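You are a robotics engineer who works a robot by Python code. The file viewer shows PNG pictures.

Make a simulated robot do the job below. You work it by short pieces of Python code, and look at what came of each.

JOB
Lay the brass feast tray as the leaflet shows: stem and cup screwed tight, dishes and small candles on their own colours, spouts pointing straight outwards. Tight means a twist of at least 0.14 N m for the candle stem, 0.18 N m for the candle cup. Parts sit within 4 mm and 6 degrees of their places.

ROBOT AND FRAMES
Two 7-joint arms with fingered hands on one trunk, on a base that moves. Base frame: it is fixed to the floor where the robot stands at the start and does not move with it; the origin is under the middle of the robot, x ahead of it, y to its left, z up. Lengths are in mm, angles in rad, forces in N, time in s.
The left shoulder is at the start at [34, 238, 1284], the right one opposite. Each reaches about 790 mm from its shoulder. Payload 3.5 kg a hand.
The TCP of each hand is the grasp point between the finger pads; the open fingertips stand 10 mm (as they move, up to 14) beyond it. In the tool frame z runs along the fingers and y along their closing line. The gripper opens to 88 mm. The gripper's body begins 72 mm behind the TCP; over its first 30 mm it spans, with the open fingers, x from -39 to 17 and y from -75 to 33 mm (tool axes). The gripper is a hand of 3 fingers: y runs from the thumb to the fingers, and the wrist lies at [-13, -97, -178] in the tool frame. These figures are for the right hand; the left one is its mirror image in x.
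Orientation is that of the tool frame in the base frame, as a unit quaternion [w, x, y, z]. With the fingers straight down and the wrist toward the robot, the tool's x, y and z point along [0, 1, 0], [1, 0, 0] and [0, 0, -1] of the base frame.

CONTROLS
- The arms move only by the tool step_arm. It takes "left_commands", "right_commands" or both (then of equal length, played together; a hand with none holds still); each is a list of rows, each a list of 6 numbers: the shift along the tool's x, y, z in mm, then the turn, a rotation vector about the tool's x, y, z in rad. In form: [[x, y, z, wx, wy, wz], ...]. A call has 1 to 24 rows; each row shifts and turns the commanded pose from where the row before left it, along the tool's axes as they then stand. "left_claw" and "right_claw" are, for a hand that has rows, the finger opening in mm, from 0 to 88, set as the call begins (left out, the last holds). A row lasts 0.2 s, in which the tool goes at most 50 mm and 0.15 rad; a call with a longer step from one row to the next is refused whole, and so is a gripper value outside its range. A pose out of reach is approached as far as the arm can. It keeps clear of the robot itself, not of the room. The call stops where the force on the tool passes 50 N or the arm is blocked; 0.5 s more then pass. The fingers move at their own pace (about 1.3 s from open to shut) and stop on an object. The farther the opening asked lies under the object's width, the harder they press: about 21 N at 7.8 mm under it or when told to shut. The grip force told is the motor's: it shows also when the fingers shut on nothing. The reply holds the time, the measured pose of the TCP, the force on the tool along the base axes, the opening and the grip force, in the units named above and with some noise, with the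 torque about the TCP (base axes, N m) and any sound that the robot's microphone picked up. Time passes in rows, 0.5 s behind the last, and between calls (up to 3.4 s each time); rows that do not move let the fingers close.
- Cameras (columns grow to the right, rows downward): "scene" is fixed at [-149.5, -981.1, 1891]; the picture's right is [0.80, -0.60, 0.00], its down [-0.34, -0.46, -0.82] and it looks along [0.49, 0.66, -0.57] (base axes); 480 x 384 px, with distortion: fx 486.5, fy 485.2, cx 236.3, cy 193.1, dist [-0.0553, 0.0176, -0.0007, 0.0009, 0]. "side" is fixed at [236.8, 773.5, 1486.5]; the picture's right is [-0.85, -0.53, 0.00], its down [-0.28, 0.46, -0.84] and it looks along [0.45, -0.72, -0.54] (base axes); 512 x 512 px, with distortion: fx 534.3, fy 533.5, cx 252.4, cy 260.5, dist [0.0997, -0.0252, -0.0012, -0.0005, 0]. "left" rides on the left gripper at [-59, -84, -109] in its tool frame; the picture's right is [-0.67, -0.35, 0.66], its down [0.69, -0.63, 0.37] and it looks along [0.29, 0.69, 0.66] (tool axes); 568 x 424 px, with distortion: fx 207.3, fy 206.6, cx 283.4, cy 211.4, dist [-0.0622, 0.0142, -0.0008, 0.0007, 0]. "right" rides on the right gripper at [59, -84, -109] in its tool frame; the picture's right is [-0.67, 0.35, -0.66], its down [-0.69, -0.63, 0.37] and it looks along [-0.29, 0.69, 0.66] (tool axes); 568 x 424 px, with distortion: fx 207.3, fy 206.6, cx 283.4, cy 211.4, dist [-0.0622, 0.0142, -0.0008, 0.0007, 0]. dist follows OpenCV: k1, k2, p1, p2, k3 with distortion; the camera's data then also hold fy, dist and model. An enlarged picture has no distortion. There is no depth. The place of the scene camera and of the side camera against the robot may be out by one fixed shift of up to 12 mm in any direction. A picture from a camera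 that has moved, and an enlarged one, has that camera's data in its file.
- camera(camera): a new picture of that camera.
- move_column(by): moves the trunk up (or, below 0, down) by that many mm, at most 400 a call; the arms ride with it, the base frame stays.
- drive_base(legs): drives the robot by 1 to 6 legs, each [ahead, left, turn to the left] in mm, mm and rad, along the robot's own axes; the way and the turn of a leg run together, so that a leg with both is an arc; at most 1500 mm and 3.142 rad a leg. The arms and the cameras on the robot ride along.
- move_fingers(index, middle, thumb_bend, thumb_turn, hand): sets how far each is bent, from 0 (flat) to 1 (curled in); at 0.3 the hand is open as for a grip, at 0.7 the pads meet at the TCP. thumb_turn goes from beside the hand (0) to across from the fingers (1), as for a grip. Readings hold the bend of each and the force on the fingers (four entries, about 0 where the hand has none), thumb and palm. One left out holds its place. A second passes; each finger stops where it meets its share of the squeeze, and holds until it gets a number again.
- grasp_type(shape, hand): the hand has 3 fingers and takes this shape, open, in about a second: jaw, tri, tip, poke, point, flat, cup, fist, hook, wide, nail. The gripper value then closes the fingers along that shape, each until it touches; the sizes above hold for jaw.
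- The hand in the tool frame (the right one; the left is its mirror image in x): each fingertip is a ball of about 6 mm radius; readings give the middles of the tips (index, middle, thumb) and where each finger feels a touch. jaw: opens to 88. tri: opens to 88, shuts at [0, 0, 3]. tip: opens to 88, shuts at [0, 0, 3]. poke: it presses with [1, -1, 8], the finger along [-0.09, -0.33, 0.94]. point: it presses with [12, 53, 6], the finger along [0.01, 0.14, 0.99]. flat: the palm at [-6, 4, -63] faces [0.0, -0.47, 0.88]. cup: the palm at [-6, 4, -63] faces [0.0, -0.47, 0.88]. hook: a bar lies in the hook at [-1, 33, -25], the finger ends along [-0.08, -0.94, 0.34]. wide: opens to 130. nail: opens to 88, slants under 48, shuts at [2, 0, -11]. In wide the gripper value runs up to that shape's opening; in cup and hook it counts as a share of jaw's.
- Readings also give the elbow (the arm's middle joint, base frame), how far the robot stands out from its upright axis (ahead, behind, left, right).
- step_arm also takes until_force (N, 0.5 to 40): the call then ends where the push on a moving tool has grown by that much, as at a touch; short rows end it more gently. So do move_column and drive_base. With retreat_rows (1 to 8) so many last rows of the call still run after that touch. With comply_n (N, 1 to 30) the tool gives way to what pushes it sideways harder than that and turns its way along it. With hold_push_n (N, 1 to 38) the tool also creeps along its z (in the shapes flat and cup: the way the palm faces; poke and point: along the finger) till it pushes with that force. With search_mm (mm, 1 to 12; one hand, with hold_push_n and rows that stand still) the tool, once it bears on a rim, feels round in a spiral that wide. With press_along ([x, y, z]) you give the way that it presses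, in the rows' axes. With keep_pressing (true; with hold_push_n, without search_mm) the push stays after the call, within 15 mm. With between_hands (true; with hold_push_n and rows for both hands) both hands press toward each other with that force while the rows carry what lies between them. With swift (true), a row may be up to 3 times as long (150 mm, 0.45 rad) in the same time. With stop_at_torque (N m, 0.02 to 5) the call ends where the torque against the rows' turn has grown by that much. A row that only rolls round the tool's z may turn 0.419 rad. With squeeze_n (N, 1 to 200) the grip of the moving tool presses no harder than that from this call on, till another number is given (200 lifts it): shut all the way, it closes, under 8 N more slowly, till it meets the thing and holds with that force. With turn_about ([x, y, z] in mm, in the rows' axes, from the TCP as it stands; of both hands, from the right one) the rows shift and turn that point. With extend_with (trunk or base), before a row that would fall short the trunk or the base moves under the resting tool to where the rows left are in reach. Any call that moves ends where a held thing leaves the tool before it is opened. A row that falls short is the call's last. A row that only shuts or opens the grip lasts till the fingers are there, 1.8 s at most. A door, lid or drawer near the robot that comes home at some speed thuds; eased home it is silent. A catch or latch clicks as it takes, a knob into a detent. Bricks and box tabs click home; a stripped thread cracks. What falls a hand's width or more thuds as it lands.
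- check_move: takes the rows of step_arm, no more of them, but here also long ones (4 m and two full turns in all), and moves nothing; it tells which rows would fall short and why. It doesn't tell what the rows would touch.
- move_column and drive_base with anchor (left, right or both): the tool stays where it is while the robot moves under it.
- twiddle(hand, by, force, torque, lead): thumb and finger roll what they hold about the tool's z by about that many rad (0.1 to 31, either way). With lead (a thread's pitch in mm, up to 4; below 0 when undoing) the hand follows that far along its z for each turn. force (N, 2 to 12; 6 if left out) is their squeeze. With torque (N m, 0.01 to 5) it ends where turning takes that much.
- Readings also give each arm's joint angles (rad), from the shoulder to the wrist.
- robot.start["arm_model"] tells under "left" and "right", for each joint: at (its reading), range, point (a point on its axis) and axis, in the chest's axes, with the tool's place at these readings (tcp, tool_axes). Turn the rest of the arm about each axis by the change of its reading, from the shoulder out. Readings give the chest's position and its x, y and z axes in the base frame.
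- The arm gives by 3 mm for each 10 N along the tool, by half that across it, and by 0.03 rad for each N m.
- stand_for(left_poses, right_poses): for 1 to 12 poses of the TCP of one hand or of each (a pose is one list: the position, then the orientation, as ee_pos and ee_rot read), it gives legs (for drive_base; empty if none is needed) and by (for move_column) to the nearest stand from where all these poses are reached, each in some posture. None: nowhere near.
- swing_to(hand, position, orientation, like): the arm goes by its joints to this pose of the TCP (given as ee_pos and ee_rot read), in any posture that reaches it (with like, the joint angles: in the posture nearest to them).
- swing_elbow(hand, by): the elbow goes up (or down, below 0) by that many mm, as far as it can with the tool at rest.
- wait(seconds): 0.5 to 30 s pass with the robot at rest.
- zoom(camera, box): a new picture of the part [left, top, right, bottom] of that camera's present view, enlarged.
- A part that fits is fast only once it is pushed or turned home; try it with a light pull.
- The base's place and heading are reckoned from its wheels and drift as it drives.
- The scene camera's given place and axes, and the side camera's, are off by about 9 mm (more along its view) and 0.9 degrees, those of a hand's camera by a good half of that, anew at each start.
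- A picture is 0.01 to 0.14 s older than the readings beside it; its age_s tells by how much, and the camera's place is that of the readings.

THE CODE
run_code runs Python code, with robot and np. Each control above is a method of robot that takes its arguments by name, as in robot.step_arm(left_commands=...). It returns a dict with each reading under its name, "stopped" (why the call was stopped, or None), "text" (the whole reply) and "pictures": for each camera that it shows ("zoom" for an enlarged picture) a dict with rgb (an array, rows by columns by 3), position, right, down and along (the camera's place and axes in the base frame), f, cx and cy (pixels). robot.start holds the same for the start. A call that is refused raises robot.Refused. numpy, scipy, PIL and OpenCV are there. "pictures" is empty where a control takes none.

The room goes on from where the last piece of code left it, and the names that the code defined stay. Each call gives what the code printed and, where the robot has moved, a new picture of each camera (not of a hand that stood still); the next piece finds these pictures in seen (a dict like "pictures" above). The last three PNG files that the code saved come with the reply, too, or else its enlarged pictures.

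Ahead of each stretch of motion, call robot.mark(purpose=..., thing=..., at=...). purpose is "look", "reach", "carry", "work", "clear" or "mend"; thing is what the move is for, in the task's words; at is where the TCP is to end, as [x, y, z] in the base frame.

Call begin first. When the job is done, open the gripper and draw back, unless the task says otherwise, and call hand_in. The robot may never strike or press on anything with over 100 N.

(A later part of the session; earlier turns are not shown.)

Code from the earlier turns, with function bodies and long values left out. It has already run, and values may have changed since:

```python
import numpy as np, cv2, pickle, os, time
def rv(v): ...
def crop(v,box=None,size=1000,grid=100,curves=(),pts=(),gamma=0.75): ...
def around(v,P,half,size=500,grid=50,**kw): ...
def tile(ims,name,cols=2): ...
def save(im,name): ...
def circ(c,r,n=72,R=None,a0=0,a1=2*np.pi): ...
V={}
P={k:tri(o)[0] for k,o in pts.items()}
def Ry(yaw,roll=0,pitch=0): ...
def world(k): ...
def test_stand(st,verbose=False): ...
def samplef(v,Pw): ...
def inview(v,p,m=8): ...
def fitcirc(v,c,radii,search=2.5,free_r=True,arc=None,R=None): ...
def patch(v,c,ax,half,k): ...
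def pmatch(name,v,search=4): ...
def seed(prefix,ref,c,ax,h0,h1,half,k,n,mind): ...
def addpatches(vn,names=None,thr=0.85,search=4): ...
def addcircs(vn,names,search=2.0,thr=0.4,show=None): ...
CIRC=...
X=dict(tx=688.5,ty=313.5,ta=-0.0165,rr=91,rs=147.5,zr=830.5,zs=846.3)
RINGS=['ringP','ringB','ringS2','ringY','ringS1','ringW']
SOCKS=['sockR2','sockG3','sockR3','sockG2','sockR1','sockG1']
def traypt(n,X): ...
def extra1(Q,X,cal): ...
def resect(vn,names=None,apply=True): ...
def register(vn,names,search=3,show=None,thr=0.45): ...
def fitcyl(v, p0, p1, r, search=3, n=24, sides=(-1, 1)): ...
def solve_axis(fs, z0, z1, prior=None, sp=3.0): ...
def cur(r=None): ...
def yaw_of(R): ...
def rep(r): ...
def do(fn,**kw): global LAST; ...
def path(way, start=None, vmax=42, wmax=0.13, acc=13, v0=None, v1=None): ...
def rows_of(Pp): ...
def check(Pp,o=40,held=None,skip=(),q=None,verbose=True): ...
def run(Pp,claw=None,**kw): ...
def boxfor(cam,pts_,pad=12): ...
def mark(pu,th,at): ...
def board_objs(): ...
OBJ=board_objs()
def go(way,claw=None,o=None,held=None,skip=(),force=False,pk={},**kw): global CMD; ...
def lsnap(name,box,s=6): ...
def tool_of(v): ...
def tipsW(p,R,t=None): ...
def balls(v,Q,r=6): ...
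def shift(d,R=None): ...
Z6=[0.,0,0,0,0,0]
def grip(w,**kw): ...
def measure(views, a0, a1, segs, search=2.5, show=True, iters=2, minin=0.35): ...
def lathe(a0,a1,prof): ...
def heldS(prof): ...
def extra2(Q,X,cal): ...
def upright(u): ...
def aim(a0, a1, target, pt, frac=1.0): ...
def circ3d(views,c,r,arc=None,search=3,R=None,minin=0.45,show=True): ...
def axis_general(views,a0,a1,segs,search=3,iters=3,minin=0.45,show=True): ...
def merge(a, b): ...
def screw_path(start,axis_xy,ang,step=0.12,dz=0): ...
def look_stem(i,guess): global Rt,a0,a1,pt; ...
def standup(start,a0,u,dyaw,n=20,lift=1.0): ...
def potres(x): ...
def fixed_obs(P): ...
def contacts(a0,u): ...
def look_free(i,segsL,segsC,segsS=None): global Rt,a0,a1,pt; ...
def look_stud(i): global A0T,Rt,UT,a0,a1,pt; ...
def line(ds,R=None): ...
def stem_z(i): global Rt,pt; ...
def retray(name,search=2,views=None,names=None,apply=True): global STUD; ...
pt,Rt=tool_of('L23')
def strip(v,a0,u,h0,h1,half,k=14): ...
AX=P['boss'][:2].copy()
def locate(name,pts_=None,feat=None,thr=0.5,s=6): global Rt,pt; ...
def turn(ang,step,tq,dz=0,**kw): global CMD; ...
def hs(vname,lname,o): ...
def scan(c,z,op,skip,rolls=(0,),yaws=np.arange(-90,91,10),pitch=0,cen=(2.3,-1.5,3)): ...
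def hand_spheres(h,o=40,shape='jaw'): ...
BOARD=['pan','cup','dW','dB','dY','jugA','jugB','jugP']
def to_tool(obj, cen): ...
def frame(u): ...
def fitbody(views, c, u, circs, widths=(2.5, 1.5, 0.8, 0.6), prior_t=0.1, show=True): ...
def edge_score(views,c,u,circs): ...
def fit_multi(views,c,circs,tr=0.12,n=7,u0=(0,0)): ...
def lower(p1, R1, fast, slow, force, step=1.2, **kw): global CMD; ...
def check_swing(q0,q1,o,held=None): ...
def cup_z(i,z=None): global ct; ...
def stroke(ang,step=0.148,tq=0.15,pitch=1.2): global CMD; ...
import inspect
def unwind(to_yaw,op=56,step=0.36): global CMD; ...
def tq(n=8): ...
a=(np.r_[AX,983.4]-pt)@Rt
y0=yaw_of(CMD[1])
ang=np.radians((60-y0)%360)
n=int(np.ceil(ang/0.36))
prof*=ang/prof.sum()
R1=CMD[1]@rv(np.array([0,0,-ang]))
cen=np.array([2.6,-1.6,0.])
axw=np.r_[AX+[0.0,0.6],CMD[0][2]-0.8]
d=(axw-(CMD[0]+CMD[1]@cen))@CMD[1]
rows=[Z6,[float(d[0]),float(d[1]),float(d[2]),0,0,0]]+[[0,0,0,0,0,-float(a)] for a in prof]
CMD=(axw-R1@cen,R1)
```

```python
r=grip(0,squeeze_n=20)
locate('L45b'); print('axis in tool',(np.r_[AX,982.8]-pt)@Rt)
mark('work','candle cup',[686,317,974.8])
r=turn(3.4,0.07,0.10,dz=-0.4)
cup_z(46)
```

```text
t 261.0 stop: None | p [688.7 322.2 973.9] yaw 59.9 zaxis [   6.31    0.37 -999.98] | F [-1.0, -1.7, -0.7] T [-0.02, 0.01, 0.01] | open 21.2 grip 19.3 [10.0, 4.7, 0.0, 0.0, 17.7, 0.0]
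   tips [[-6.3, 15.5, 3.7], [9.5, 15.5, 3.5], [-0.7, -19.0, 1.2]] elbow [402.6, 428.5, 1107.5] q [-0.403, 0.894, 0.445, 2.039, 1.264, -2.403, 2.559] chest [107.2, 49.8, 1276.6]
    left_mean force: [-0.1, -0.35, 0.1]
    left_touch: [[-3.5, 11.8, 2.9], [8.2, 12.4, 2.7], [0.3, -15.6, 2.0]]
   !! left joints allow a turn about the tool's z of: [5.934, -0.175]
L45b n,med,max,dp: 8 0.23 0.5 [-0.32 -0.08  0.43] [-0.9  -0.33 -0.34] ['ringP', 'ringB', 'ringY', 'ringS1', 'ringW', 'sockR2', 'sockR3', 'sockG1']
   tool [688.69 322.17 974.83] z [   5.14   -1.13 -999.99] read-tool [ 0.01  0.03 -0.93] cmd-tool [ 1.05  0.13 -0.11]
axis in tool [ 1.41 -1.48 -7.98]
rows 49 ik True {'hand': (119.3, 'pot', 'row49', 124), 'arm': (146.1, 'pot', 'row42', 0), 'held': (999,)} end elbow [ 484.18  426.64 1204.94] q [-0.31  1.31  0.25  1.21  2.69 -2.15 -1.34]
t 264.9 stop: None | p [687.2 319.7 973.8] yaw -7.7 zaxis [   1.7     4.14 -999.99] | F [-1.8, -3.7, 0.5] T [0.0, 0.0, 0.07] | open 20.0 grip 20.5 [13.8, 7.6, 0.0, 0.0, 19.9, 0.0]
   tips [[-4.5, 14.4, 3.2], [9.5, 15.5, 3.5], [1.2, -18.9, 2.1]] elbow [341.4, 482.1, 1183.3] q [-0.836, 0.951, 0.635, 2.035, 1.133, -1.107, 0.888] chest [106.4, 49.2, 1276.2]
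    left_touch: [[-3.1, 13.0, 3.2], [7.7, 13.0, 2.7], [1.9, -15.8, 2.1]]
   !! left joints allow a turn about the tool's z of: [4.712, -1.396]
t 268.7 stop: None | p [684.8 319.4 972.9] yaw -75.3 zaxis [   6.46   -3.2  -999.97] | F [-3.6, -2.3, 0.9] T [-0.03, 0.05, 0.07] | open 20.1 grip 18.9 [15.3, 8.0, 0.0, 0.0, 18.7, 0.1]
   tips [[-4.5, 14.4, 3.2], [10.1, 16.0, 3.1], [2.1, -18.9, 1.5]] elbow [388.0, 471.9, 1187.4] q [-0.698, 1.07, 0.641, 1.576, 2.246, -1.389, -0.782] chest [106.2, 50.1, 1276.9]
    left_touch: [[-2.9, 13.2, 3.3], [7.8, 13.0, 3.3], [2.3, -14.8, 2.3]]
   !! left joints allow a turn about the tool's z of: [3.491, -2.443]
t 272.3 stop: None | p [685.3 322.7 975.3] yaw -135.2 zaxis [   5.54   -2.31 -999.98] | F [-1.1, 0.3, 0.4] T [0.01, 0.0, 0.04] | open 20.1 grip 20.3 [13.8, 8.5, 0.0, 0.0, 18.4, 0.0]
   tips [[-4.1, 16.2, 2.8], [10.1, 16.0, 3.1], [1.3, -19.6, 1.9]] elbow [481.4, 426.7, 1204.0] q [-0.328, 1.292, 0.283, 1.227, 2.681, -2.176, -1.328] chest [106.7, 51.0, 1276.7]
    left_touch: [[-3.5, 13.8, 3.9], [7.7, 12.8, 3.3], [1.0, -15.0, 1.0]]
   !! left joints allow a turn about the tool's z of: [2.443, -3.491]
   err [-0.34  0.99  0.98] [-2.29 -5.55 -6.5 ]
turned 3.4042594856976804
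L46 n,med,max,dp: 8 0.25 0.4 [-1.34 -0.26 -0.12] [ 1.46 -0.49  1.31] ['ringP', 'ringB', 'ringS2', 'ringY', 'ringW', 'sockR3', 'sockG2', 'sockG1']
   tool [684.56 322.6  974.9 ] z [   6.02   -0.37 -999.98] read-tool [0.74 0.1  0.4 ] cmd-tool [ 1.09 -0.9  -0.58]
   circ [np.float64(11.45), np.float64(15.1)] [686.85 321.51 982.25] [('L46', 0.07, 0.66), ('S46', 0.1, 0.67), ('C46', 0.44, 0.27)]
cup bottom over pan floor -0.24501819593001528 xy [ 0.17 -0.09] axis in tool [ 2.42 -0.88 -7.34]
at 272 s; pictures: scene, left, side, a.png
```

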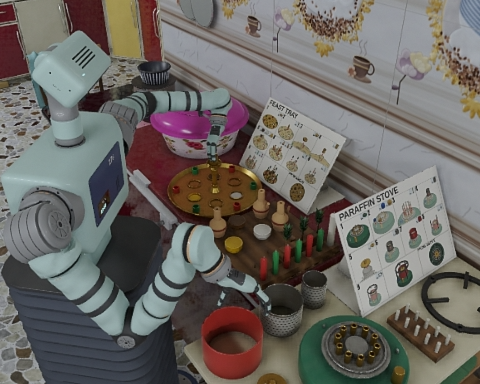

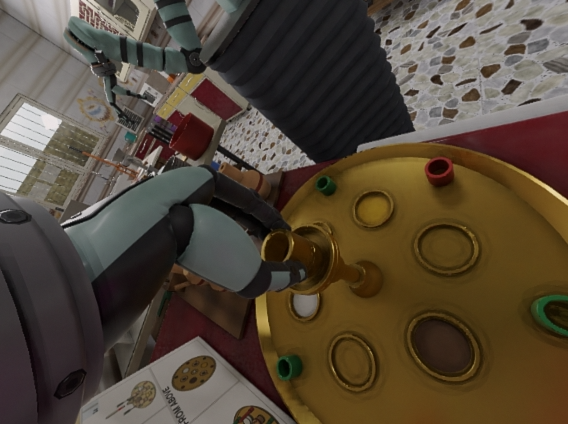

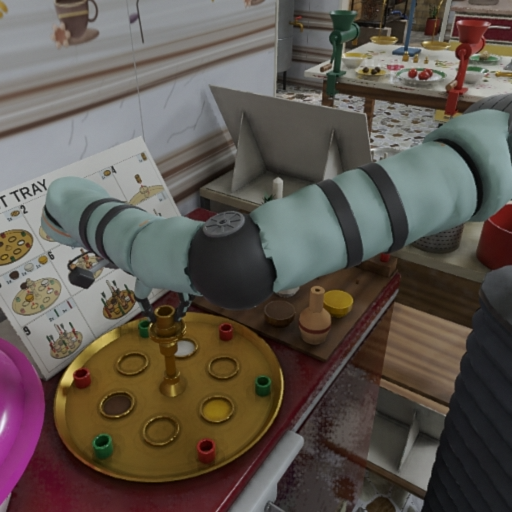

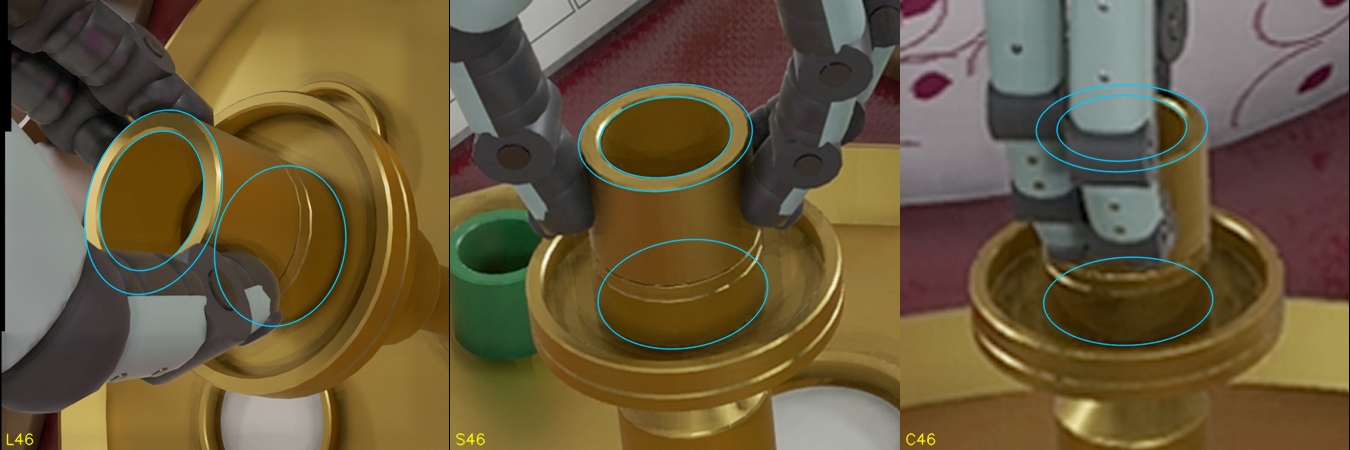

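```python
mark('work','candle cup',[686,324,974.6])
r=turn(0.75,0.06,0.10,dz=-0.1)
cup_z(47)
```

```text
rows 13 ik True {'hand': (117.1, 'pot', 'row4', 123), 'arm': (154.6, 'pot', 'row0', 0), 'held': (999,)} end elbow [ 515.42  399.06 1206.73] q [-0.08  1.35 -0.    1.23  2.75 -2.61 -1.59]
t 275.3 stop: None | p [685.5 322.8 974.5] yaw -177.7 zaxis [   2.88   -2.77 -999.99] | F [-0.6, 2.0, 0.0] T [-0.01, 0.06, 0.16] | open 20.1 grip 19.3 [13.1, 7.0, 0.1, 0.1, 19.2, 0.0]
   tips [[-3.5, 16.1, 2.8], [10.1, 16.0, 3.1], [-0.1, -18.8, 1.5]] elbow [515.0, 403.0, 1223.3] q [-0.112, 1.41, -0.058, 1.248, 2.726, -2.463, -1.71] chest [107.1, 51.0, 1276.2]
    left_touch: [[-2.3, 12.5, 2.5], [8.1, 12.0, 2.9], [0.3, -15.4, 2.1]]
   !! left joints allow a turn about the tool's z of: [1.745, -2.443]
   err [-1.39 -0.09  0.28] [-2.77 -2.88  0.81]
turned 0.7426949477841257
L47 n,med,max,dp: 8 0.17 0.5 [-0.06  0.44  0.76] [-0.44  0.52 -0.08] ['ringP', 'ringB', 'ringS2', 'ringY', 'ringW', 'sockG3', 'sockR3', 'sockR1']
   tool [685.69 323.19 974.96] z [   3.17   -3.71 -999.99] read-tool [-0.19 -0.39 -0.46] cmd-tool [ 1.2  -0.3  -0.74]
   circ [np.float64(11.45), np.float64(15.1)] [686.82 321.38 982.12] [('L47', 0.05, 0.64), ('S47', 0.09, 0.53), ('C47', 0.26, 0.47)]
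cup bottom over pan floor -0.3765873173830414 xy [ 0.13 -0.23] axis in tool [ 1.88 -1.07 -7.15]
at 275 s; pictures: scene, left, side, a.png
```

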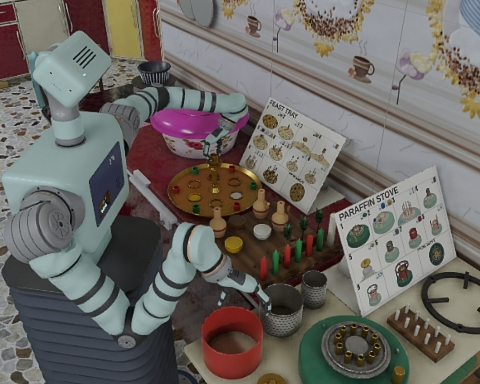

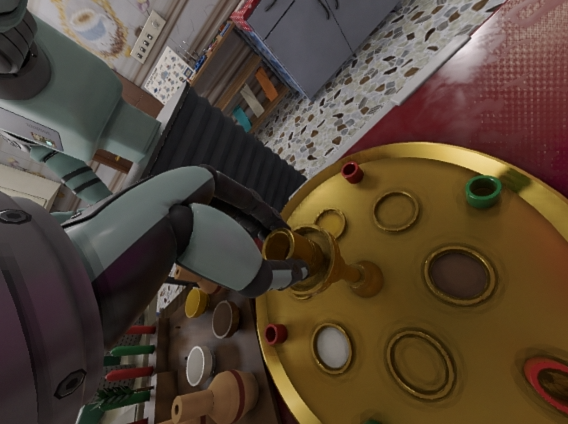

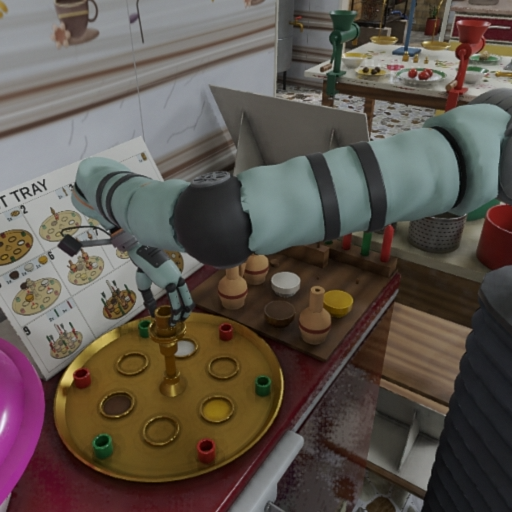

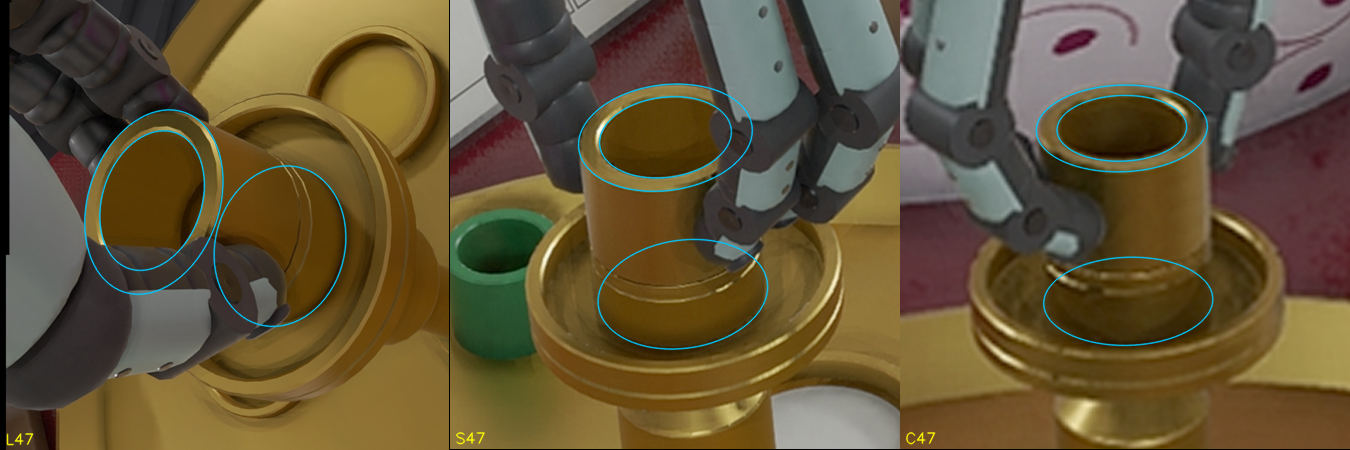

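```python
Pp=screw_path(CMD,AX+(CMD[0]-pt)[:2],0.35,step=0.05)
print(robot.check_move(left_commands=[list(map(float,x)) for x in rows_of(Pp)])['text'][:300])
mark('work','candle cup',[686,323.3,974.6])
r=turn(0.10,0.02,0.16)
r=do('wait',seconds=0.5)
```

```text
every row is in reach
left fingertips at the last pose, as now bent (base frame): [[672.0, 330.0, 972.0], [668.0, 318.0, 972.0], [705.0, 318.0, 973.0]]
rows 5 ik True {'hand': (131.0, 'pot', 'row0', 122), 'arm': (187.9, 'leaflet', 'row0', 0), 'held': (999,)} end elbow [ 520.34  398.61 1220.31] q [-0.06  1.4  -0.1   1.25  2.71 -2.52 -1.74]
t 276.4 stop: None | p [686.  322.5 974.2] yaw 176.8 zaxis [   -1.37     1.45 -1000.  ] | F [-1.3, -0.2, 0.4] T [0.01, 0.01, 0.15] | open 20.2 grip 20.0 [12.6, 7.6, 0.0, 0.0, 19.9, 0.1]
   tips [[-6.2, 14.4, 2.9], [10.1, 16.0, 3.1], [0.8, -18.4, 1.6]] elbow [516.7, 395.7, 1230.9] q [-0.08, 1.438, -0.127, 1.265, 2.71, -2.454, -1.789] chest [107.1, 50.0, 1276.3]
    left_touch: [[-4.9, 12.1, 3.1], [7.4, 13.1, 2.9], [-0.9, -15.4, 1.3]]
   !! left joints allow a turn about the tool's z of: [1.571, -2.443]
   err [-1.06 -0.48 -0.02] [1.46 1.37 4.65]
turned 0.09616378547428733
t 276.9 stop: None | p [686.  322.5 974.2] yaw 176.8 zaxis [   -1.37     1.45 -1000.  ] | F [0.1, 0.3, 0.3] T [0.01, -0.01, 0.15] | open 20.2 grip 19.8 [12.6, 7.6, 0.1, 0.1, 19.9, 0.1]
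   tips [[-6.2, 14.4, 2.9], [10.1, 16.0, 3.1], [0.8, -18.4, 1.6]] elbow [523.0, 400.6, 1229.2] q [-0.08, 1.438, -0.127, 1.265, 2.71, -2.454, -1.789] chest [107.2, 50.1, 1276.3]
    left_mean force: [-0.33, 0.67, 0.33]
    left_touch: [[-5.3, 11.6, 3.0], [6.9, 13.5, 3.6], [0.2, -15.2, 2.0]]
at 277 s; pictures: scene, left, side
```

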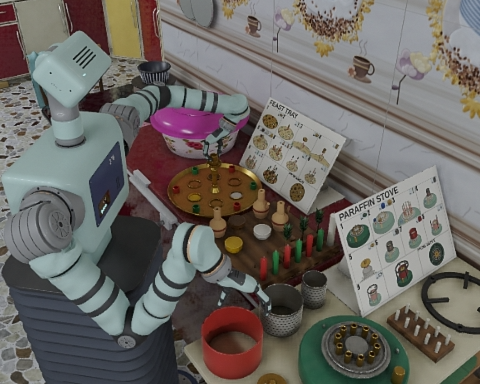

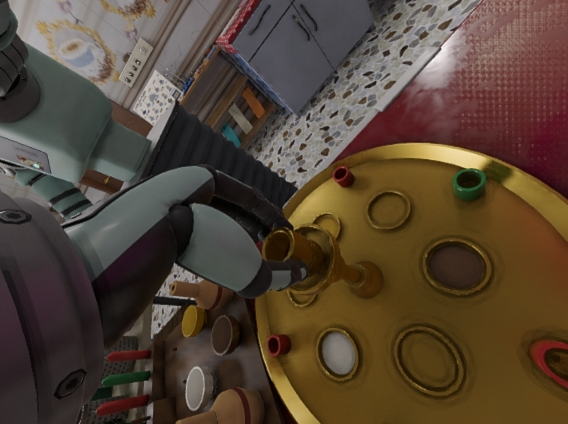

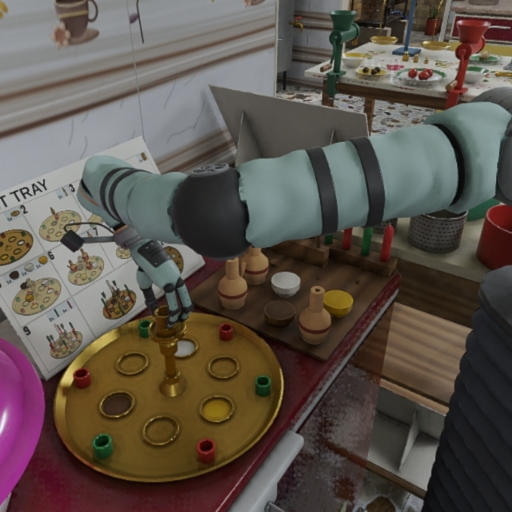

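```python
retray('T48'); cup_z(48); print(X['ta'])
```

```text
tray moved [0.06 0.08] -0.00 deg n 6 res 0.07 centre [686.78 321.65 842.44]
L48 n,med,max,dp: 7 0.18 0.5 [0.49 0.3  0.55] [-0.22  0.45 -0.31] ['ringP', 'ringB', 'ringS2', 'ringW', 'sockG3', 'sockR3', 'sockR1']
   tool [686.17 322.99 974.65] z [   -1.95     0.93 -1000.  ] read-tool [-0.17 -0.49 -0.45] cmd-tool [ 0.88 -0.02 -0.43]
   circ [np.float64(11.45), np.float64(15.1)] [686.8  321.5  982.08] [('L48', 0.01, 0.67), ('S48', 0.04, 0.52), ('C48', 0.2, 0.52)]
cup bottom over pan floor -0.419873264680632 xy [ 0.12 -0.11] axis in tool [ 1.45 -0.7  -7.44]
-0.012669694391380241
at 277 s; pictures: a.png
```

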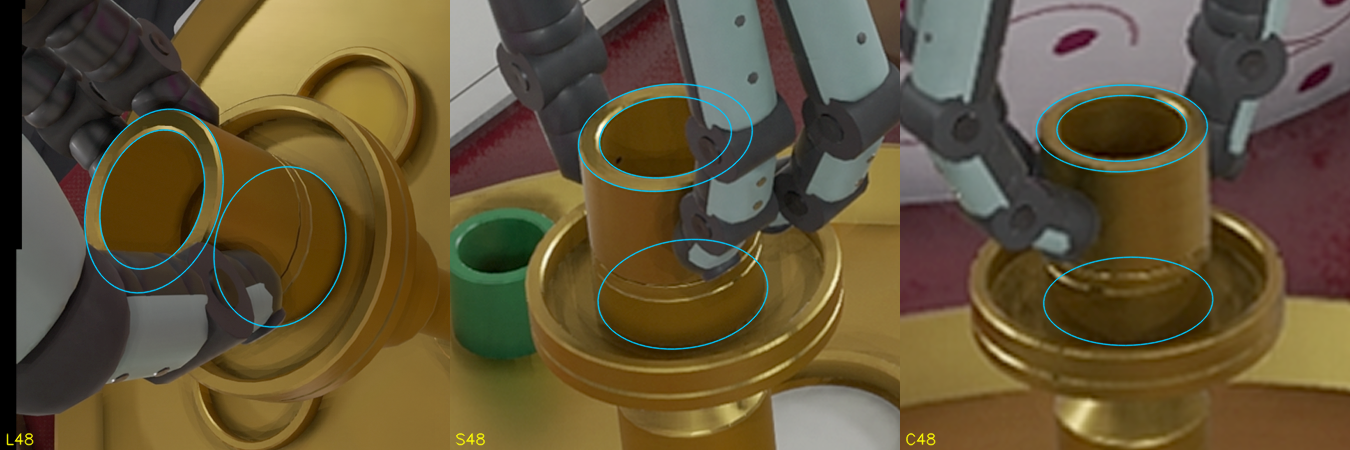

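```python
mark('work','candle cup',[686.3,323,974.6])
r=turn(0.14,0.02,0.13)
r=do('wait',seconds=0.5)
```

```text
rows 8 ik True {'hand': (136.8, 'pot', 'row0', 122), 'arm': (188.6, 'leaflet', 'row0', 0), 'held': (999,)} end elbow [ 522.77  396.59 1225.77] q [-0.05  1.43 -0.15  1.29  2.67 -2.52 -1.84]
t 278.7 stop: None | p [687.  323.  974.3] yaw 169.0 zaxis [   -0.27    -2.82 -1000.  ] | F [-0.8, 1.3, 0.9] T [0.0, 0.01, 0.19] | open 20.2 grip 19.9 [12.6, 7.6, 0.0, 0.0, 20.4, 0.0]
   tips [[-6.2, 14.4, 2.9], [8.4, 15.7, 2.5], [-1.3, -19.5, 1.7]] elbow [522.6, 397.5, 1237.1] q [-0.065, 1.464, -0.182, 1.306, 2.667, -2.436, -1.897] chest [107.2, 50.1, 1276.4]
    left_touch: [[-4.9, 12.0, 3.2], [7.7, 13.5, 3.2], [0.4, -14.6, 2.2]]
   !! left joints allow a turn about the tool's z of: [1.571, -2.618]
   err [-0.25 -0.04  0.08] [-2.82  0.28  9.9 ]
turned 0.13475062033060792
t 279.2 stop: None | p [687.  323.  974.3] yaw 168.7 zaxis [   1.82    4.08 -999.99] | F [-1.0, 1.1, 0.1] T [-0.03, 0.06, 0.21] | open 20.2 grip 20.5 [12.5, 7.7, 0.1, 0.0, 20.5, 0.1]
   tips [[-6.2, 14.4, 2.9], [8.4, 15.7, 2.5], [-1.3, -19.5, 1.7]] elbow [524.6, 395.7, 1236.9] q [-0.063, 1.464, -0.182, 1.311, 2.66, -2.435, -1.895] chest [107.1, 50.2, 1276.4]
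    left_mean force: [-0.52, 1.13, 0.52]
    left_touch: [[-4.8, 11.4, 2.8], [8.0, 13.1, 2.8], [-0.4, -15.2, 2.4]]
at 279 s; pictures: scene, left, side
```

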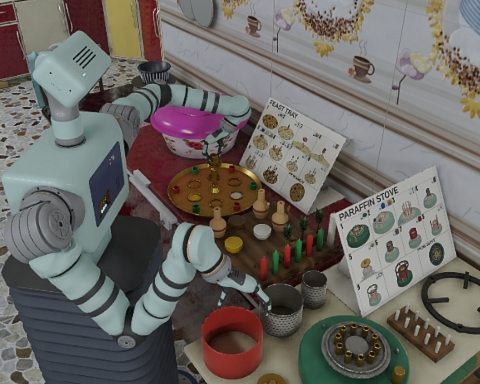

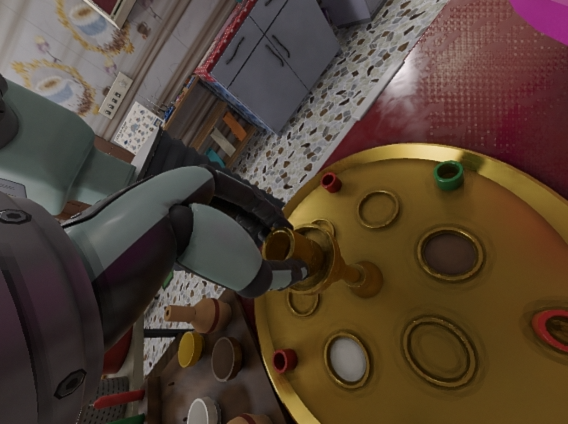

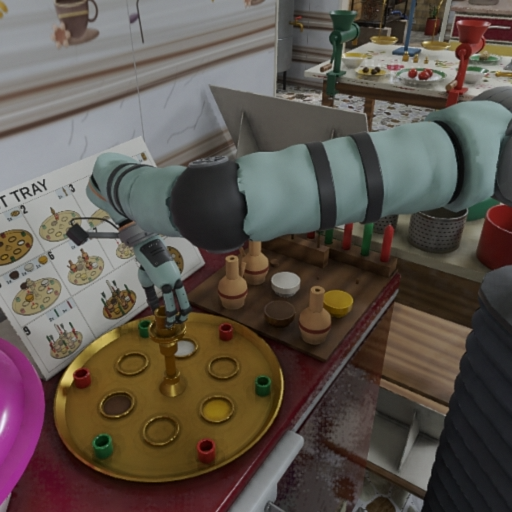

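```python
Pp=screw_path(CMD,AX+(CMD[0]-pt)[:2],0.3,step=0.05)
print(robot.check_move(left_commands=[list(map(float,x)) for x in rows_of(Pp)])['text'][:100])
mark('work','candle cup',[687,323,974.6])
r=turn(0.20,0.02,0.11)
r=do('wait',seconds=0.5); print(r.get('sound'),[l for l in r['text'].split('\n') if 'sound' in l.lower()])
```

```text
every row is in reach
left fingertips at the last pose, as now bent (base frame): [[676.0, 335.0, 97
rows 10 ik True {'hand': (139.4, 'rings', 'row2', 21), 'arm': (191.8, 'leaflet', 'row0', 0), 'held': (999,)} end elbow [ 524.27  396.15 1231.  ] q [-0.04  1.45 -0.18  1.36  2.6  -2.51 -1.98]
t 281.4 stop: None | p [687.1 323.5 974.4] yaw 157.3 zaxis [   3.89    4.99 -999.98] | F [0.4, 3.6, 0.4] T [-0.01, 0.03, 0.27] | open 19.7 grip 20.2 [12.3, 8.3, 0.1, 0.0, 21.9, 0.1]
   tips [[-4.1, 16.0, 3.4], [8.4, 15.7, 2.5], [-2.3, -19.7, 2.3]] elbow [523.5, 395.2, 1241.3] q [-0.058, 1.489, -0.216, 1.382, 2.583, -2.429, -2.026] chest [107.6, 50.5, 1275.9]
    left_touch: [[-2.9, 12.6, 2.9], [8.0, 11.8, 2.9], [-0.6, -15.2, 1.6]]
   !! left joints allow a turn about the tool's z of: [1.222, -2.793]
   err [-0.44  0.39  0.18] [ 4.98 -3.9   4.2 ]
turned 0.20006746516480692
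t 281.9 stop: None | p [687.1 323.5 974.4] yaw 157.3 zaxis [   4.99    3.32 -999.98] | F [1.4, 2.7, 0.3] T [0.03, 0.0, 0.28] | open 19.7 grip 19.8 [12.1, 8.4, 0.0, 0.1, 22.2, 0.0]
   tips [[-4.1, 16.0, 3.4], [8.4, 15.7, 2.5], [-2.3, -19.7, 2.3]] elbow [523.5, 395.2, 1241.3] q [-0.056, 1.489, -0.216, 1.382, 2.583, -2.431, -2.028] chest [108.1, 50.0, 1276.2]
    left_mean force: [0.82, 2.56, -0.16]
    left_touch: [[-3.0, 12.9, 3.9], [8.1, 12.8, 2.8], [-0.8, -14.6, 1.9]]
None []
at 282 s; pictures: scene, left, side
```

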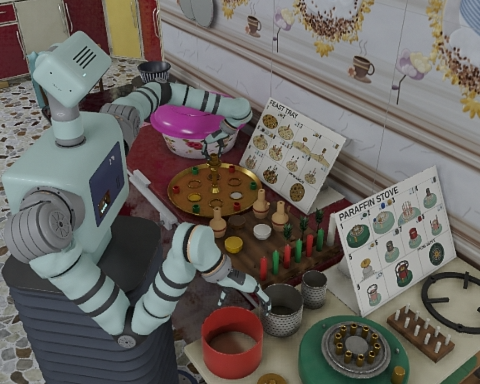

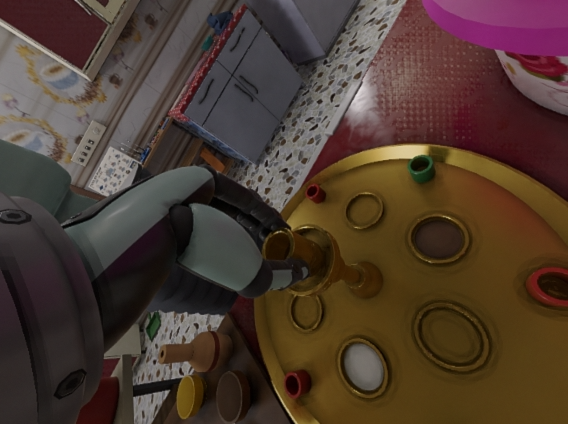

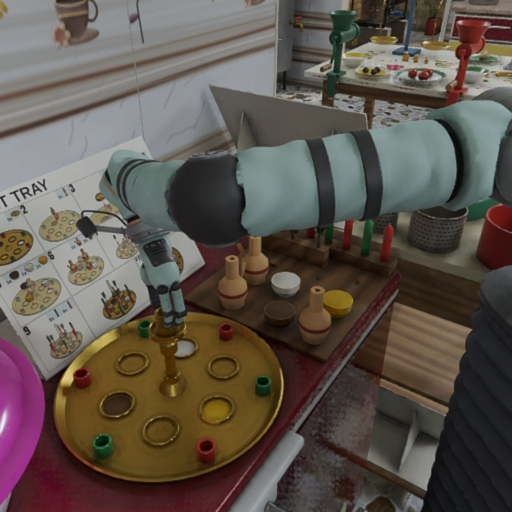

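```python
retray('T49'); AX=P['boss'][:2].copy()
for k in P: print(k,np.round(P[k],1),CIRC.get(k))
print(BOARD); 
for k,v in OBJ.items(): print(k,v)
print(fixed_obs(P).keys())
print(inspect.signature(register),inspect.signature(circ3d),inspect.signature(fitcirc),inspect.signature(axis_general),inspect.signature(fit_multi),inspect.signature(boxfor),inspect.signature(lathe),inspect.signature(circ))
```

```text
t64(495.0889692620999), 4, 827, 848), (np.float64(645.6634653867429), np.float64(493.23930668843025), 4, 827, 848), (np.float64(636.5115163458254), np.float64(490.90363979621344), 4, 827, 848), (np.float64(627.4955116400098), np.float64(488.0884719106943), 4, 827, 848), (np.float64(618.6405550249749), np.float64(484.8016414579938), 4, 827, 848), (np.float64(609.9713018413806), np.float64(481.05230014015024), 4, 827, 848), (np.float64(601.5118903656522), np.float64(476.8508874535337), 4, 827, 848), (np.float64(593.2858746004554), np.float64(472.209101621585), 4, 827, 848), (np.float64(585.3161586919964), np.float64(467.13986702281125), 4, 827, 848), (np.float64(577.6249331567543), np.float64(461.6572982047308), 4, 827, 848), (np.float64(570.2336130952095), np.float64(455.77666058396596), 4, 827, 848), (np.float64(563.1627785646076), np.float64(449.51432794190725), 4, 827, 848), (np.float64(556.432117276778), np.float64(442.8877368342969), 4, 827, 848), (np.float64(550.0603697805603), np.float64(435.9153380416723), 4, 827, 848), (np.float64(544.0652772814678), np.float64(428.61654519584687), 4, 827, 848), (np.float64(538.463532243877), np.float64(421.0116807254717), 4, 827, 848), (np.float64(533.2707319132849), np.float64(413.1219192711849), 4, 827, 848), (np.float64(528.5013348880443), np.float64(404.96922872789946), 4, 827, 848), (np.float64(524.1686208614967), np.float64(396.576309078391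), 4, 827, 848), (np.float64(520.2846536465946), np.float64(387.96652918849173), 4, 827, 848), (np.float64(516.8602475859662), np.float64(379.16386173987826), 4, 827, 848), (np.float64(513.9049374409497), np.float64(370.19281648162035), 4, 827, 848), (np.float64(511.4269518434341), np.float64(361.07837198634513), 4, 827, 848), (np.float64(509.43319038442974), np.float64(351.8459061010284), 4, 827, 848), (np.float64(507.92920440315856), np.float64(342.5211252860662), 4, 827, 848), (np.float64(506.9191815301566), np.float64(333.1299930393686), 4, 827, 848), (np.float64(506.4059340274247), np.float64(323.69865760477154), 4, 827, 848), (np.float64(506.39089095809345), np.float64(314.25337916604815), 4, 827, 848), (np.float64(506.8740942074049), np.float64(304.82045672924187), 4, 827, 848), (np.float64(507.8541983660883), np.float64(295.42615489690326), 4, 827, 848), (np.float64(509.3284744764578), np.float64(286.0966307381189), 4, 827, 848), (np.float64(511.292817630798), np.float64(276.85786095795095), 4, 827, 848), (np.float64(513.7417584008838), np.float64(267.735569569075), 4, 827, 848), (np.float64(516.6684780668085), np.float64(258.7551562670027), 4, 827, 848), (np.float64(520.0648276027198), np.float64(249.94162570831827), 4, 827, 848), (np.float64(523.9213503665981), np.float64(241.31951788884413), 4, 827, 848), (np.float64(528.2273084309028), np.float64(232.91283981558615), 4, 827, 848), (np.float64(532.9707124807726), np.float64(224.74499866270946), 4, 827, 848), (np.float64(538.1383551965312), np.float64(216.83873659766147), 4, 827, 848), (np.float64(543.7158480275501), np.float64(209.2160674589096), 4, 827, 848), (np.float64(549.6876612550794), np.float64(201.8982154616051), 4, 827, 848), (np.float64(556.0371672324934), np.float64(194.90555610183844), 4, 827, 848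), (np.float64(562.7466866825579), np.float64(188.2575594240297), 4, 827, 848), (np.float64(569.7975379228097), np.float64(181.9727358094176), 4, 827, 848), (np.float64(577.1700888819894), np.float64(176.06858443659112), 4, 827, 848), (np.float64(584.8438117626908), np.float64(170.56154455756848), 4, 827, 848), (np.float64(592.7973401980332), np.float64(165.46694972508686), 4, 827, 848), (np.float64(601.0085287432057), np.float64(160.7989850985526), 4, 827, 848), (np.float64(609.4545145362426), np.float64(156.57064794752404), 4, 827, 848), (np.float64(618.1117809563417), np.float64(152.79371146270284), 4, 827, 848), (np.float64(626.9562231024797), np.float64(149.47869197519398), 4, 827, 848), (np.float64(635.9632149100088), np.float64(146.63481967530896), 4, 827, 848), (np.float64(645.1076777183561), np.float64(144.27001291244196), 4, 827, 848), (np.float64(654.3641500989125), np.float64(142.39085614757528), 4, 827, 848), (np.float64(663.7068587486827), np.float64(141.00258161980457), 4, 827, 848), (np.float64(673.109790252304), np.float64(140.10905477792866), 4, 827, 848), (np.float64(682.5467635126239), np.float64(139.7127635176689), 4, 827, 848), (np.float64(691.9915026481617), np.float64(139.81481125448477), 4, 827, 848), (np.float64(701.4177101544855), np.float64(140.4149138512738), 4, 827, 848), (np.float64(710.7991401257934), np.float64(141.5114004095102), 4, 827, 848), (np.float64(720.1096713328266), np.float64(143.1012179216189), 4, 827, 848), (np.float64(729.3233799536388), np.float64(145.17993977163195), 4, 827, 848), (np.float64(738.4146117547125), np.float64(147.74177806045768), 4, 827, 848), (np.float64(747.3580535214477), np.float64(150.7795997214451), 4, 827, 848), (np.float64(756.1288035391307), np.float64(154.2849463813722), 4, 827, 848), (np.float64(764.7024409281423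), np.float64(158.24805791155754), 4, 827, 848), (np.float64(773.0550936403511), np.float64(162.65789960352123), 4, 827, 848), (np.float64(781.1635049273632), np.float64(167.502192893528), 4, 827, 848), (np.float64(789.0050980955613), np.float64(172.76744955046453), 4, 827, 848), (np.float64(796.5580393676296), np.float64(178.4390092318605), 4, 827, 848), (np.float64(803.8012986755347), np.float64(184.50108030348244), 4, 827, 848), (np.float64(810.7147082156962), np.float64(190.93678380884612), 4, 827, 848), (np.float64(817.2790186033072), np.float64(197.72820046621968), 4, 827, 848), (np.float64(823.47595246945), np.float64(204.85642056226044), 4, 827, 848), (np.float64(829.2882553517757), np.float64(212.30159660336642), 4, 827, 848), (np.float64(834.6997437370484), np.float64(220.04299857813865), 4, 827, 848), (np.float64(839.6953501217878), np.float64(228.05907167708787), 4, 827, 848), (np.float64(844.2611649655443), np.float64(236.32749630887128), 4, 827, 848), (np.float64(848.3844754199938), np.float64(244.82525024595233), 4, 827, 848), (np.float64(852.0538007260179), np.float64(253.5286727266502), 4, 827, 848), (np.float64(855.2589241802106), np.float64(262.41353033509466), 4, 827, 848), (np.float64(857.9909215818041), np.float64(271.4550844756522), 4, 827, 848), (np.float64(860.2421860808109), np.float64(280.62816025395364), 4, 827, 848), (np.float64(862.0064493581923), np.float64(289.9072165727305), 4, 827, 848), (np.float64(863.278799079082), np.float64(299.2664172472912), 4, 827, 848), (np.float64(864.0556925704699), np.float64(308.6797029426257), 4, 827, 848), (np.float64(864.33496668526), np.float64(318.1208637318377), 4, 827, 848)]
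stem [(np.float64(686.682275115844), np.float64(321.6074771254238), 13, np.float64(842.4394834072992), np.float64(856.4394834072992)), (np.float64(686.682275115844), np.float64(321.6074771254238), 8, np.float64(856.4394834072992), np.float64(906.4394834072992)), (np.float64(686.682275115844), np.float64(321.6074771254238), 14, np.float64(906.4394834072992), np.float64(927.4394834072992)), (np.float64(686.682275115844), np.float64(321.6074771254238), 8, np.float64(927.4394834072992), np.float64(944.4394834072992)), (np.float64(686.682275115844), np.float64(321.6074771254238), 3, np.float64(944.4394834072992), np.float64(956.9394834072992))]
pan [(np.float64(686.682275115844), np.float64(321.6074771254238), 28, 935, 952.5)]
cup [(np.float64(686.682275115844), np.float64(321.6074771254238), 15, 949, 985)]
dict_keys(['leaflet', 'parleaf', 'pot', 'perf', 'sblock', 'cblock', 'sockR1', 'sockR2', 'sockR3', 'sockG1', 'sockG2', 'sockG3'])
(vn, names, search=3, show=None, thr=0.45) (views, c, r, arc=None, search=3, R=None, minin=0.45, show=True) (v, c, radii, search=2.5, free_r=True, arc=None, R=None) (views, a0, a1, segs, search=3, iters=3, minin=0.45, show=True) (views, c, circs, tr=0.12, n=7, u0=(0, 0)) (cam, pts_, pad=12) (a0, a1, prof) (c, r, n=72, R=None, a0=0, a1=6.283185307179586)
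at 282 s; pictures: 1400_zoom.png, 1401_zoom.png, 1402_zoom.png
```

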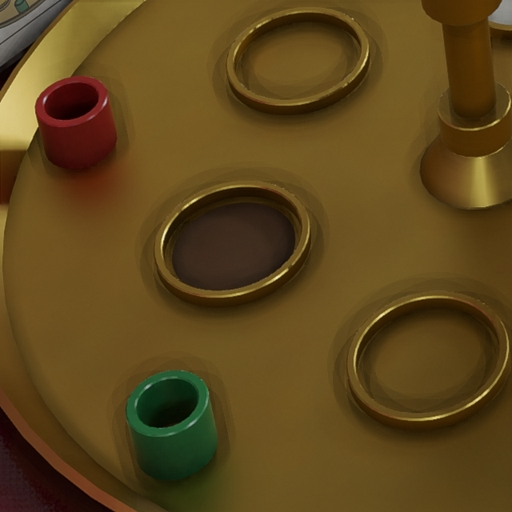

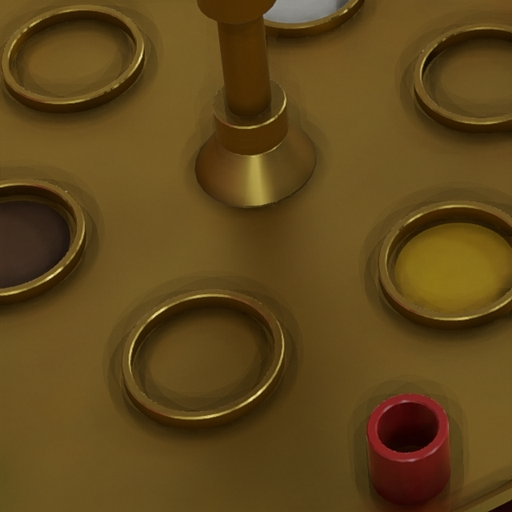

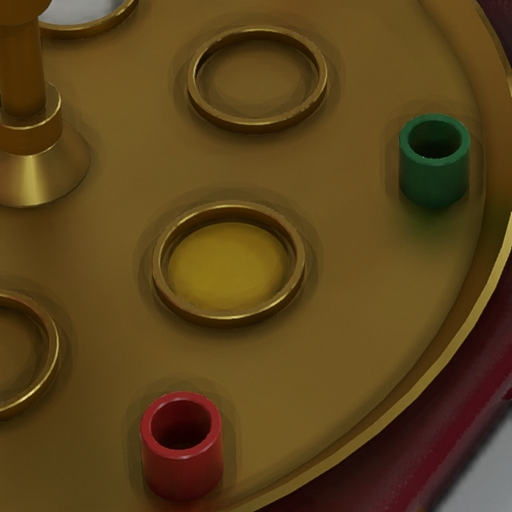

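```python
for k in P: print(k,np.round(P[k],1),CIRC.get(k))
print(BOARD); print({k:len(v) for k,v in OBJ.items()})
for d,rg in (('dW','ringW'),('dB','ringB'),('dY','ringY')):
    print(d); scan(P[d],850,82,(d,),yaws=np.arange(-105,91,15))
    print(rg); scan(P[rg],846.5,74,(d,'rings'),yaws=np.arange(-105,91,15))
save(crop(V['T49'],size=10),'z') if False else None
```

```text
jugA [728.1  90.2 936. ] [4.4, 12.1]
jugB [737.   -3.1 936. ] [4.4, 12.1]
jugP [548.2  92.2 936. ] [4.4, 12.1]
pan [731.2 -74.8 842. ] [3.45]
cup [626.2 -78.6 866. ] [11.45, 15.15]
stemtop [ 551.  -107.9  943.4] None
dW [662.1  -2.  858.5] [29.27]
dB [623.1  88.3 858.5] [29.27]
dY [547.1  -0.8 858.5] [29.27]
sockR1 [684.9 174.7 848.1] [9.45, 12.85]
sockG1 [813.1 246.5 848.1] [9.45, 12.85]
sockG2 [558.6 249.8 848.1] [9.45, 12.85]
sockR2 [815.  393.5 848.1] [9.45, 12.85]
stud [683.7 320.7 852.2] None
ringW [730.8 243.1 832. ] [23.6, 26.75]
c1 [ 525.3 -182.6  945.7] None
c2 [ 569.1 -183.1  945.7] None
c3 [ 613.2 -183.5  945.7] None
c4 [ 657.1 -184.1  945.7] None
c5 [ 700.9 -184.5  945.7] None
c6 [ 745.  -184.9  945.7] None
big [ 793.  -185.4  985.4] None
sp1 [ 655.7 -131.2  872.5] None
sp2 [ 720.4 -131.4  873.2] None
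sp3 [ 784.7 -131.3  873.9] None
bc1 [503.8 132.  829.6] None
bc2 [822.9 128.1 827.6] None
lf1 [865.5   0.9 827.4] None
lf2 [871.2 419.9 827.2] None
lf3 [1016.8   -1.  1087. ] None
sockG3 [688.6 468.6 848.1] [9.45, 12.85]
sockR3 [560.4 396.7 848.1] [9.45, 12.85]
ringP [776.8 320.5 832. ] [23.6, 26.75]
ringY [596.8 322.8 832. ] [23.6, 26.75]
ringB [732.8 399.  832. ] [23.6, 26.75]
ringS1 [640.8 244.3 832. ] [23.6, 26.75]
ringS2 [642.8 400.1 832. ] [23.6, 26.75]
lp0 [1010.1  266.  1073.4] None
lp1 [ 996.1  203.4 1050.5] None
lp2 [910.6 103.1 904.2] None
lp3 [957.4 304.6 981.4] None
lp4 [1001.8  303.7 1058.3] None
lp5 [911.4 148.7 904.9] None
lp6 [951.2 103.2 974.6] None
lp7 [957.5 203.9 983.6] None
lp8 [ 995.   102.7 1050.4] None
lp11 [951.9 246.2 973. ] None
lp12 [899.7 225.8 883. ] None
lp13 [ 981.4   55.6 1027.7] None
lp14 [941.7 174.7 956.6] None
lp15 [945.5 374.5 959.5] None
lp16 [ 974.7  331.1 1010.9] None
lp17 [898.7 380.4 878.4] None
lp18 [ 978.9  167.  1021.3] None
lp19 [909.  334.4 897.2] None
lp20 [933.8  56.2 945.3] None
lp21 [ 993.5   20.1 1049.4] None
lp22 [949.4  31.6 972.8] None
lp23 [942.7 279.7 956.5] None
lp24 [928.6 246.3 932.7] None
lp25 [890.1 345.5 864. ] None
lp26 [ 989.9  259.6 1038.5] None
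lp27 [931.2 341.3 935.5] None
lp28 [892.4 263.6 869.6] None
lp29 [893.   69.7 874.4] None
lp30 [878.8 208.5 847.2] None
lp31 [ 970.4  232.1 1005.3] None
lp32 [915.7 401.6 907.6] None
lp34 [888.8 114.1 866.5] None
lp35 [922.9 180.9 924.1] None
stemsh [ 551.  -107.9  930.3] [8.05]
boss [686.8 321.6 842.4] [12.1]
['pan', 'cup', 'dW', 'dB', 'dY', 'jugA', 'jugB', 'jugP']
{'dW': 1, 'dB': 1, 'dY': 1, 'jugP': 3, 'jugA': 6, 'jugB': 6, 'sp1': 3, 'sp2': 3, 'sp3': 3, 'big': 2, 'c1': 2, 'c2': 2, 'c3': 2, 'c4': 2, 'c5': 2, 'c6': 2, 'boss': 4, 'rings': 240, 'rim': 120, 'stem': 5, 'pan': 1, 'cup': 1}
dW
roll 0 -105:22 -90:19 -75:14 -60:15 -45:5jugB -30:-9jugB -15:-17jugB 0:-14jugB 15:-14jugB 30:-5jugB 45:-8sp1 60:-12sp1 75:-3sp2 90:-2sp2
ringW
roll 0 -105:-2pan -90:-15cup -75:-16cup -60:-25cup -45:-26cup -30:-14cup -15:-2pan 0:10pan 15:15 30:19 45:20 60:20 75:25 90:23
dB
roll 0 -105:3rim -90:6rim -75:6dW -60:9dW -45:11jugP -30:-1jugP -15:-9jugP 0:-10jugP 15:-3jugP 30:8jugP 45:4rim 60:1rim 75:1rim 90:1rim
ringB
roll 0 -105:-10pot -90:-7pot -75:2pot -60:17 -45:22 -30:16 -15:11sockR2 0:10pan 15:-2cup 30:-16cup 45:-16cup 60:-25cup 75:-26cup 90:-14cup
dY
roll 0 -105:10jugP -90:8jugP -75:11jugP -60:16 -45:24 -30:29 -15:23 0:24 15:26 30:27 45:19 60:7jugP 75:1jugP 90:3jugP
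ringY
roll 0 -105:15 -90:19 -75:20 -60:20 -45:25 -30:23 -15:17 0:19 15:20 30:26 45:22 60:19 75:22 90:16
at 282 s; pictures: none, as the robot has not moved
```

```python
FEAT=RINGS+SOCKS+['dW','dB','dY','jugA','jugB','jugP']
OBJ['cup']=[(AX[0],AX[1],15,946,982.2)]
def pose(c,z,yaw,cen,roll=0,pitch=0):
    R=Ry(yaw,roll,pitch); return np.r_[c[:2],z]-R@np.array(cen,float),R
DC=(1.8,-0.7,3)
mark('clear','candle cup',[687,323,1010])
p1,R1=pose(P['dW'],885,-68,DC)
way=[(CMD[0]+[0,0,45],CMD[1],25),(np.r_[p1[:2]+[3,45],1015],R1,45),(np.r_[p1[:2],950],R1,25),(p1,R1,0)]
Pp=path(way,start=CMD); ok,w,q=check(Pp,82,None,('cup',)); 
print(robot.check_move(left_commands=[list(map(float,x)) for x in rows_of(Pp)][:24])['text'][:200])
for p,R in Pp: print(np.round(p),round(yaw_of(R)))
```

```text
rows 25 ik True {'hand': (19.8, 'pan', 'row0', 20), 'arm': (105.9, 'jugP', 'row25', 0), 'held': (999,)} end elbow [ 548.4   342.31 1174.29] q [ 0.27  1.25 -0.71  1.83  1.15 -0.68  0.43]
every row is in reach
left fingertips at the last pose, as now bent (base frame): [[661.0, -20.0, 893.0], [673.0, -15.0, 893.0], [649.0, 14.0, 894.0]]
[688. 323. 974.] 157
[688. 323. 984.] 157
[ 687.  321. 1005.] 158
[ 686.  309. 1018.] 164
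[ 685.  293. 1019.] 171
[ 684.  278. 1019.] 179
[ 682.  263. 1018.] -174
[ 681.  248. 1018.] -167
[ 680.  232. 1018.] -159
[ 679.  217. 1018.] -152
[ 677.  202. 1017.] -145
[ 676.  186. 1017.] -137
[ 675.  171. 1017.] -130
[ 673.  156. 1017.] -123
[ 672.  140. 1016.] -115
[ 671.  125. 1016.] -108
[ 669.  110. 1016.] -101
[ 668.   94. 1016.] -93
[ 667.   79. 1015.] -86
[ 665.   62. 1012.] -79
[ 664.   40. 1003.] -71
[662.  13. 973.] -68
[661.  -2. 939.] -68
[661.  -3. 912.] -68
[661.  -3. 895.] -68
[661.  -3. 888.] -68
at 282 s; pictures: scene, side
```

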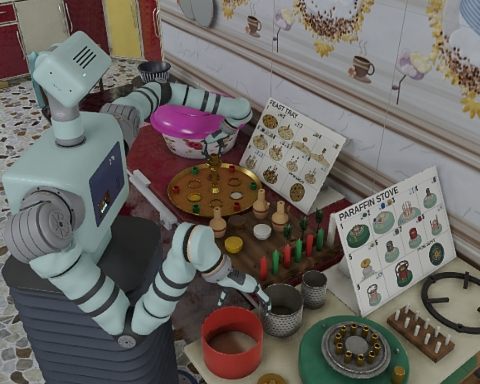

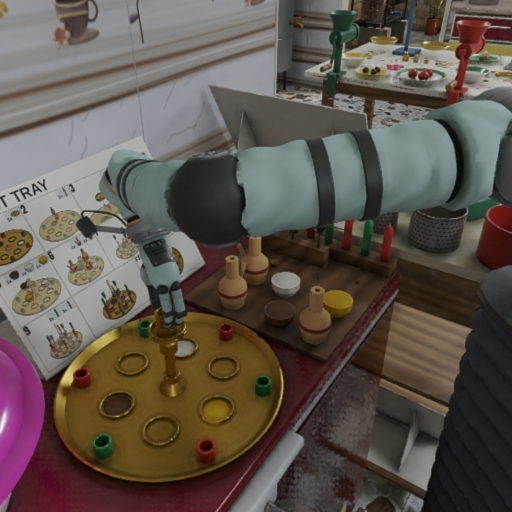

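```python
mark('clear','candle cup',[687,323,1005])
r=grip(46)
mark('reach','white dish',list(np.round(p1)))
r=go(way,claw=82,skip=('cup',),pk=dict(wmax=0.145))
locate('L50',pts_=[P['dW']],feat=FEAT)
print('dish in tool',(P['dW']-pt)@Rt)
tile([around('L50',P['dW'],70,size=600,grid=0,curves=[circ(P['dW'],29.3)])],'a',1)
```

```text
t 283.3 stop: None | p [685.2 322.9 975.2] yaw 156.8 zaxis [   3.9     4.97 -999.98] | F [0.5, 0.2, -0.7] T [-0.01, 0.02, 0.0] | open 46.1 grip 0.0 [0.0, 0.1, 0.0, 0.0, 0.0, 0.1]
   tips [[-5.5, 28.1, 4.4], [9.2, 28.6, 4.4], [-0.6, -29.9, 2.4]] elbow [523.9, 395.7, 1242.5] q [-0.059, 1.489, -0.215, 1.386, 2.581, -2.431, -2.032] chest [106.9, 50.2, 1275.7]
    left_mean force: [0.23, 1.03, -0.08]
   !! left joints allow a turn about the tool's z of: [1.222, -2.793]
rows 23 ik True {'hand': (19.8, 'pan', 'row0', 20), 'arm': (105.9, 'jugP', 'row23', 0), 'held': (999,)} end elbow [ 546.34  342.56 1172.01] q [ 0.27  1.25 -0.7   1.82  1.16 -0.69  0.41]
t 288.3 stop: None | p [658.2  -4.  886.2] yaw -68.1 zaxis [   5.51    3.1  -999.98] | F [0.1, -0.1, -0.4] T [0.0, -0.01, 0.05] | open 81.8 grip 0.0 [0.0, 0.1, 0.0, 0.1, 0.0, 0.0]
   tips [[-4.6, 46.2, 3.2], [9.1, 46.9, 4.4], [-0.1, -47.7, 1.2]] elbow [540.6, 344.5, 1164.9] q [0.218, 1.22, -0.627, 1.841, 1.159, -0.738, 0.403] chest [107.2, 49.4, 1276.4]
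   !! left joints allow a turn about the tool's z of: [4.189, -3.316]
   err [-2.46 -0.67 -1.8 ] [ 3.11 -5.51 -1.73]
Traceback (most recent call last):
  File "code103", line 5, in <module>
    locate('L50',pts_=[P['dW']],feat=FEAT)
    ~~~~~~^^^^^^^^^^^^^^^^^^^^^^^^^^^^^^^^
  File "code62", line 13, in locate
    register(name,vis,3,thr=thr); pt,Rt=tool_of(name); print('   tool',pt,'z',Rt[:,2]*1000,'read-tool',cur()[0]-pt,'cmd-tool',CMD[0]-pt)
    ~~~~~~~~^^^^^^^^^^^^^^^^^^^^
TypeError: pose() missing 3 required positional arguments: 'z', 'yaw', and 'cen'
at 288 s; pictures: scene, left, side, 1424_zoom.png, 1425_zoom.png, 1426_zoom.png
```

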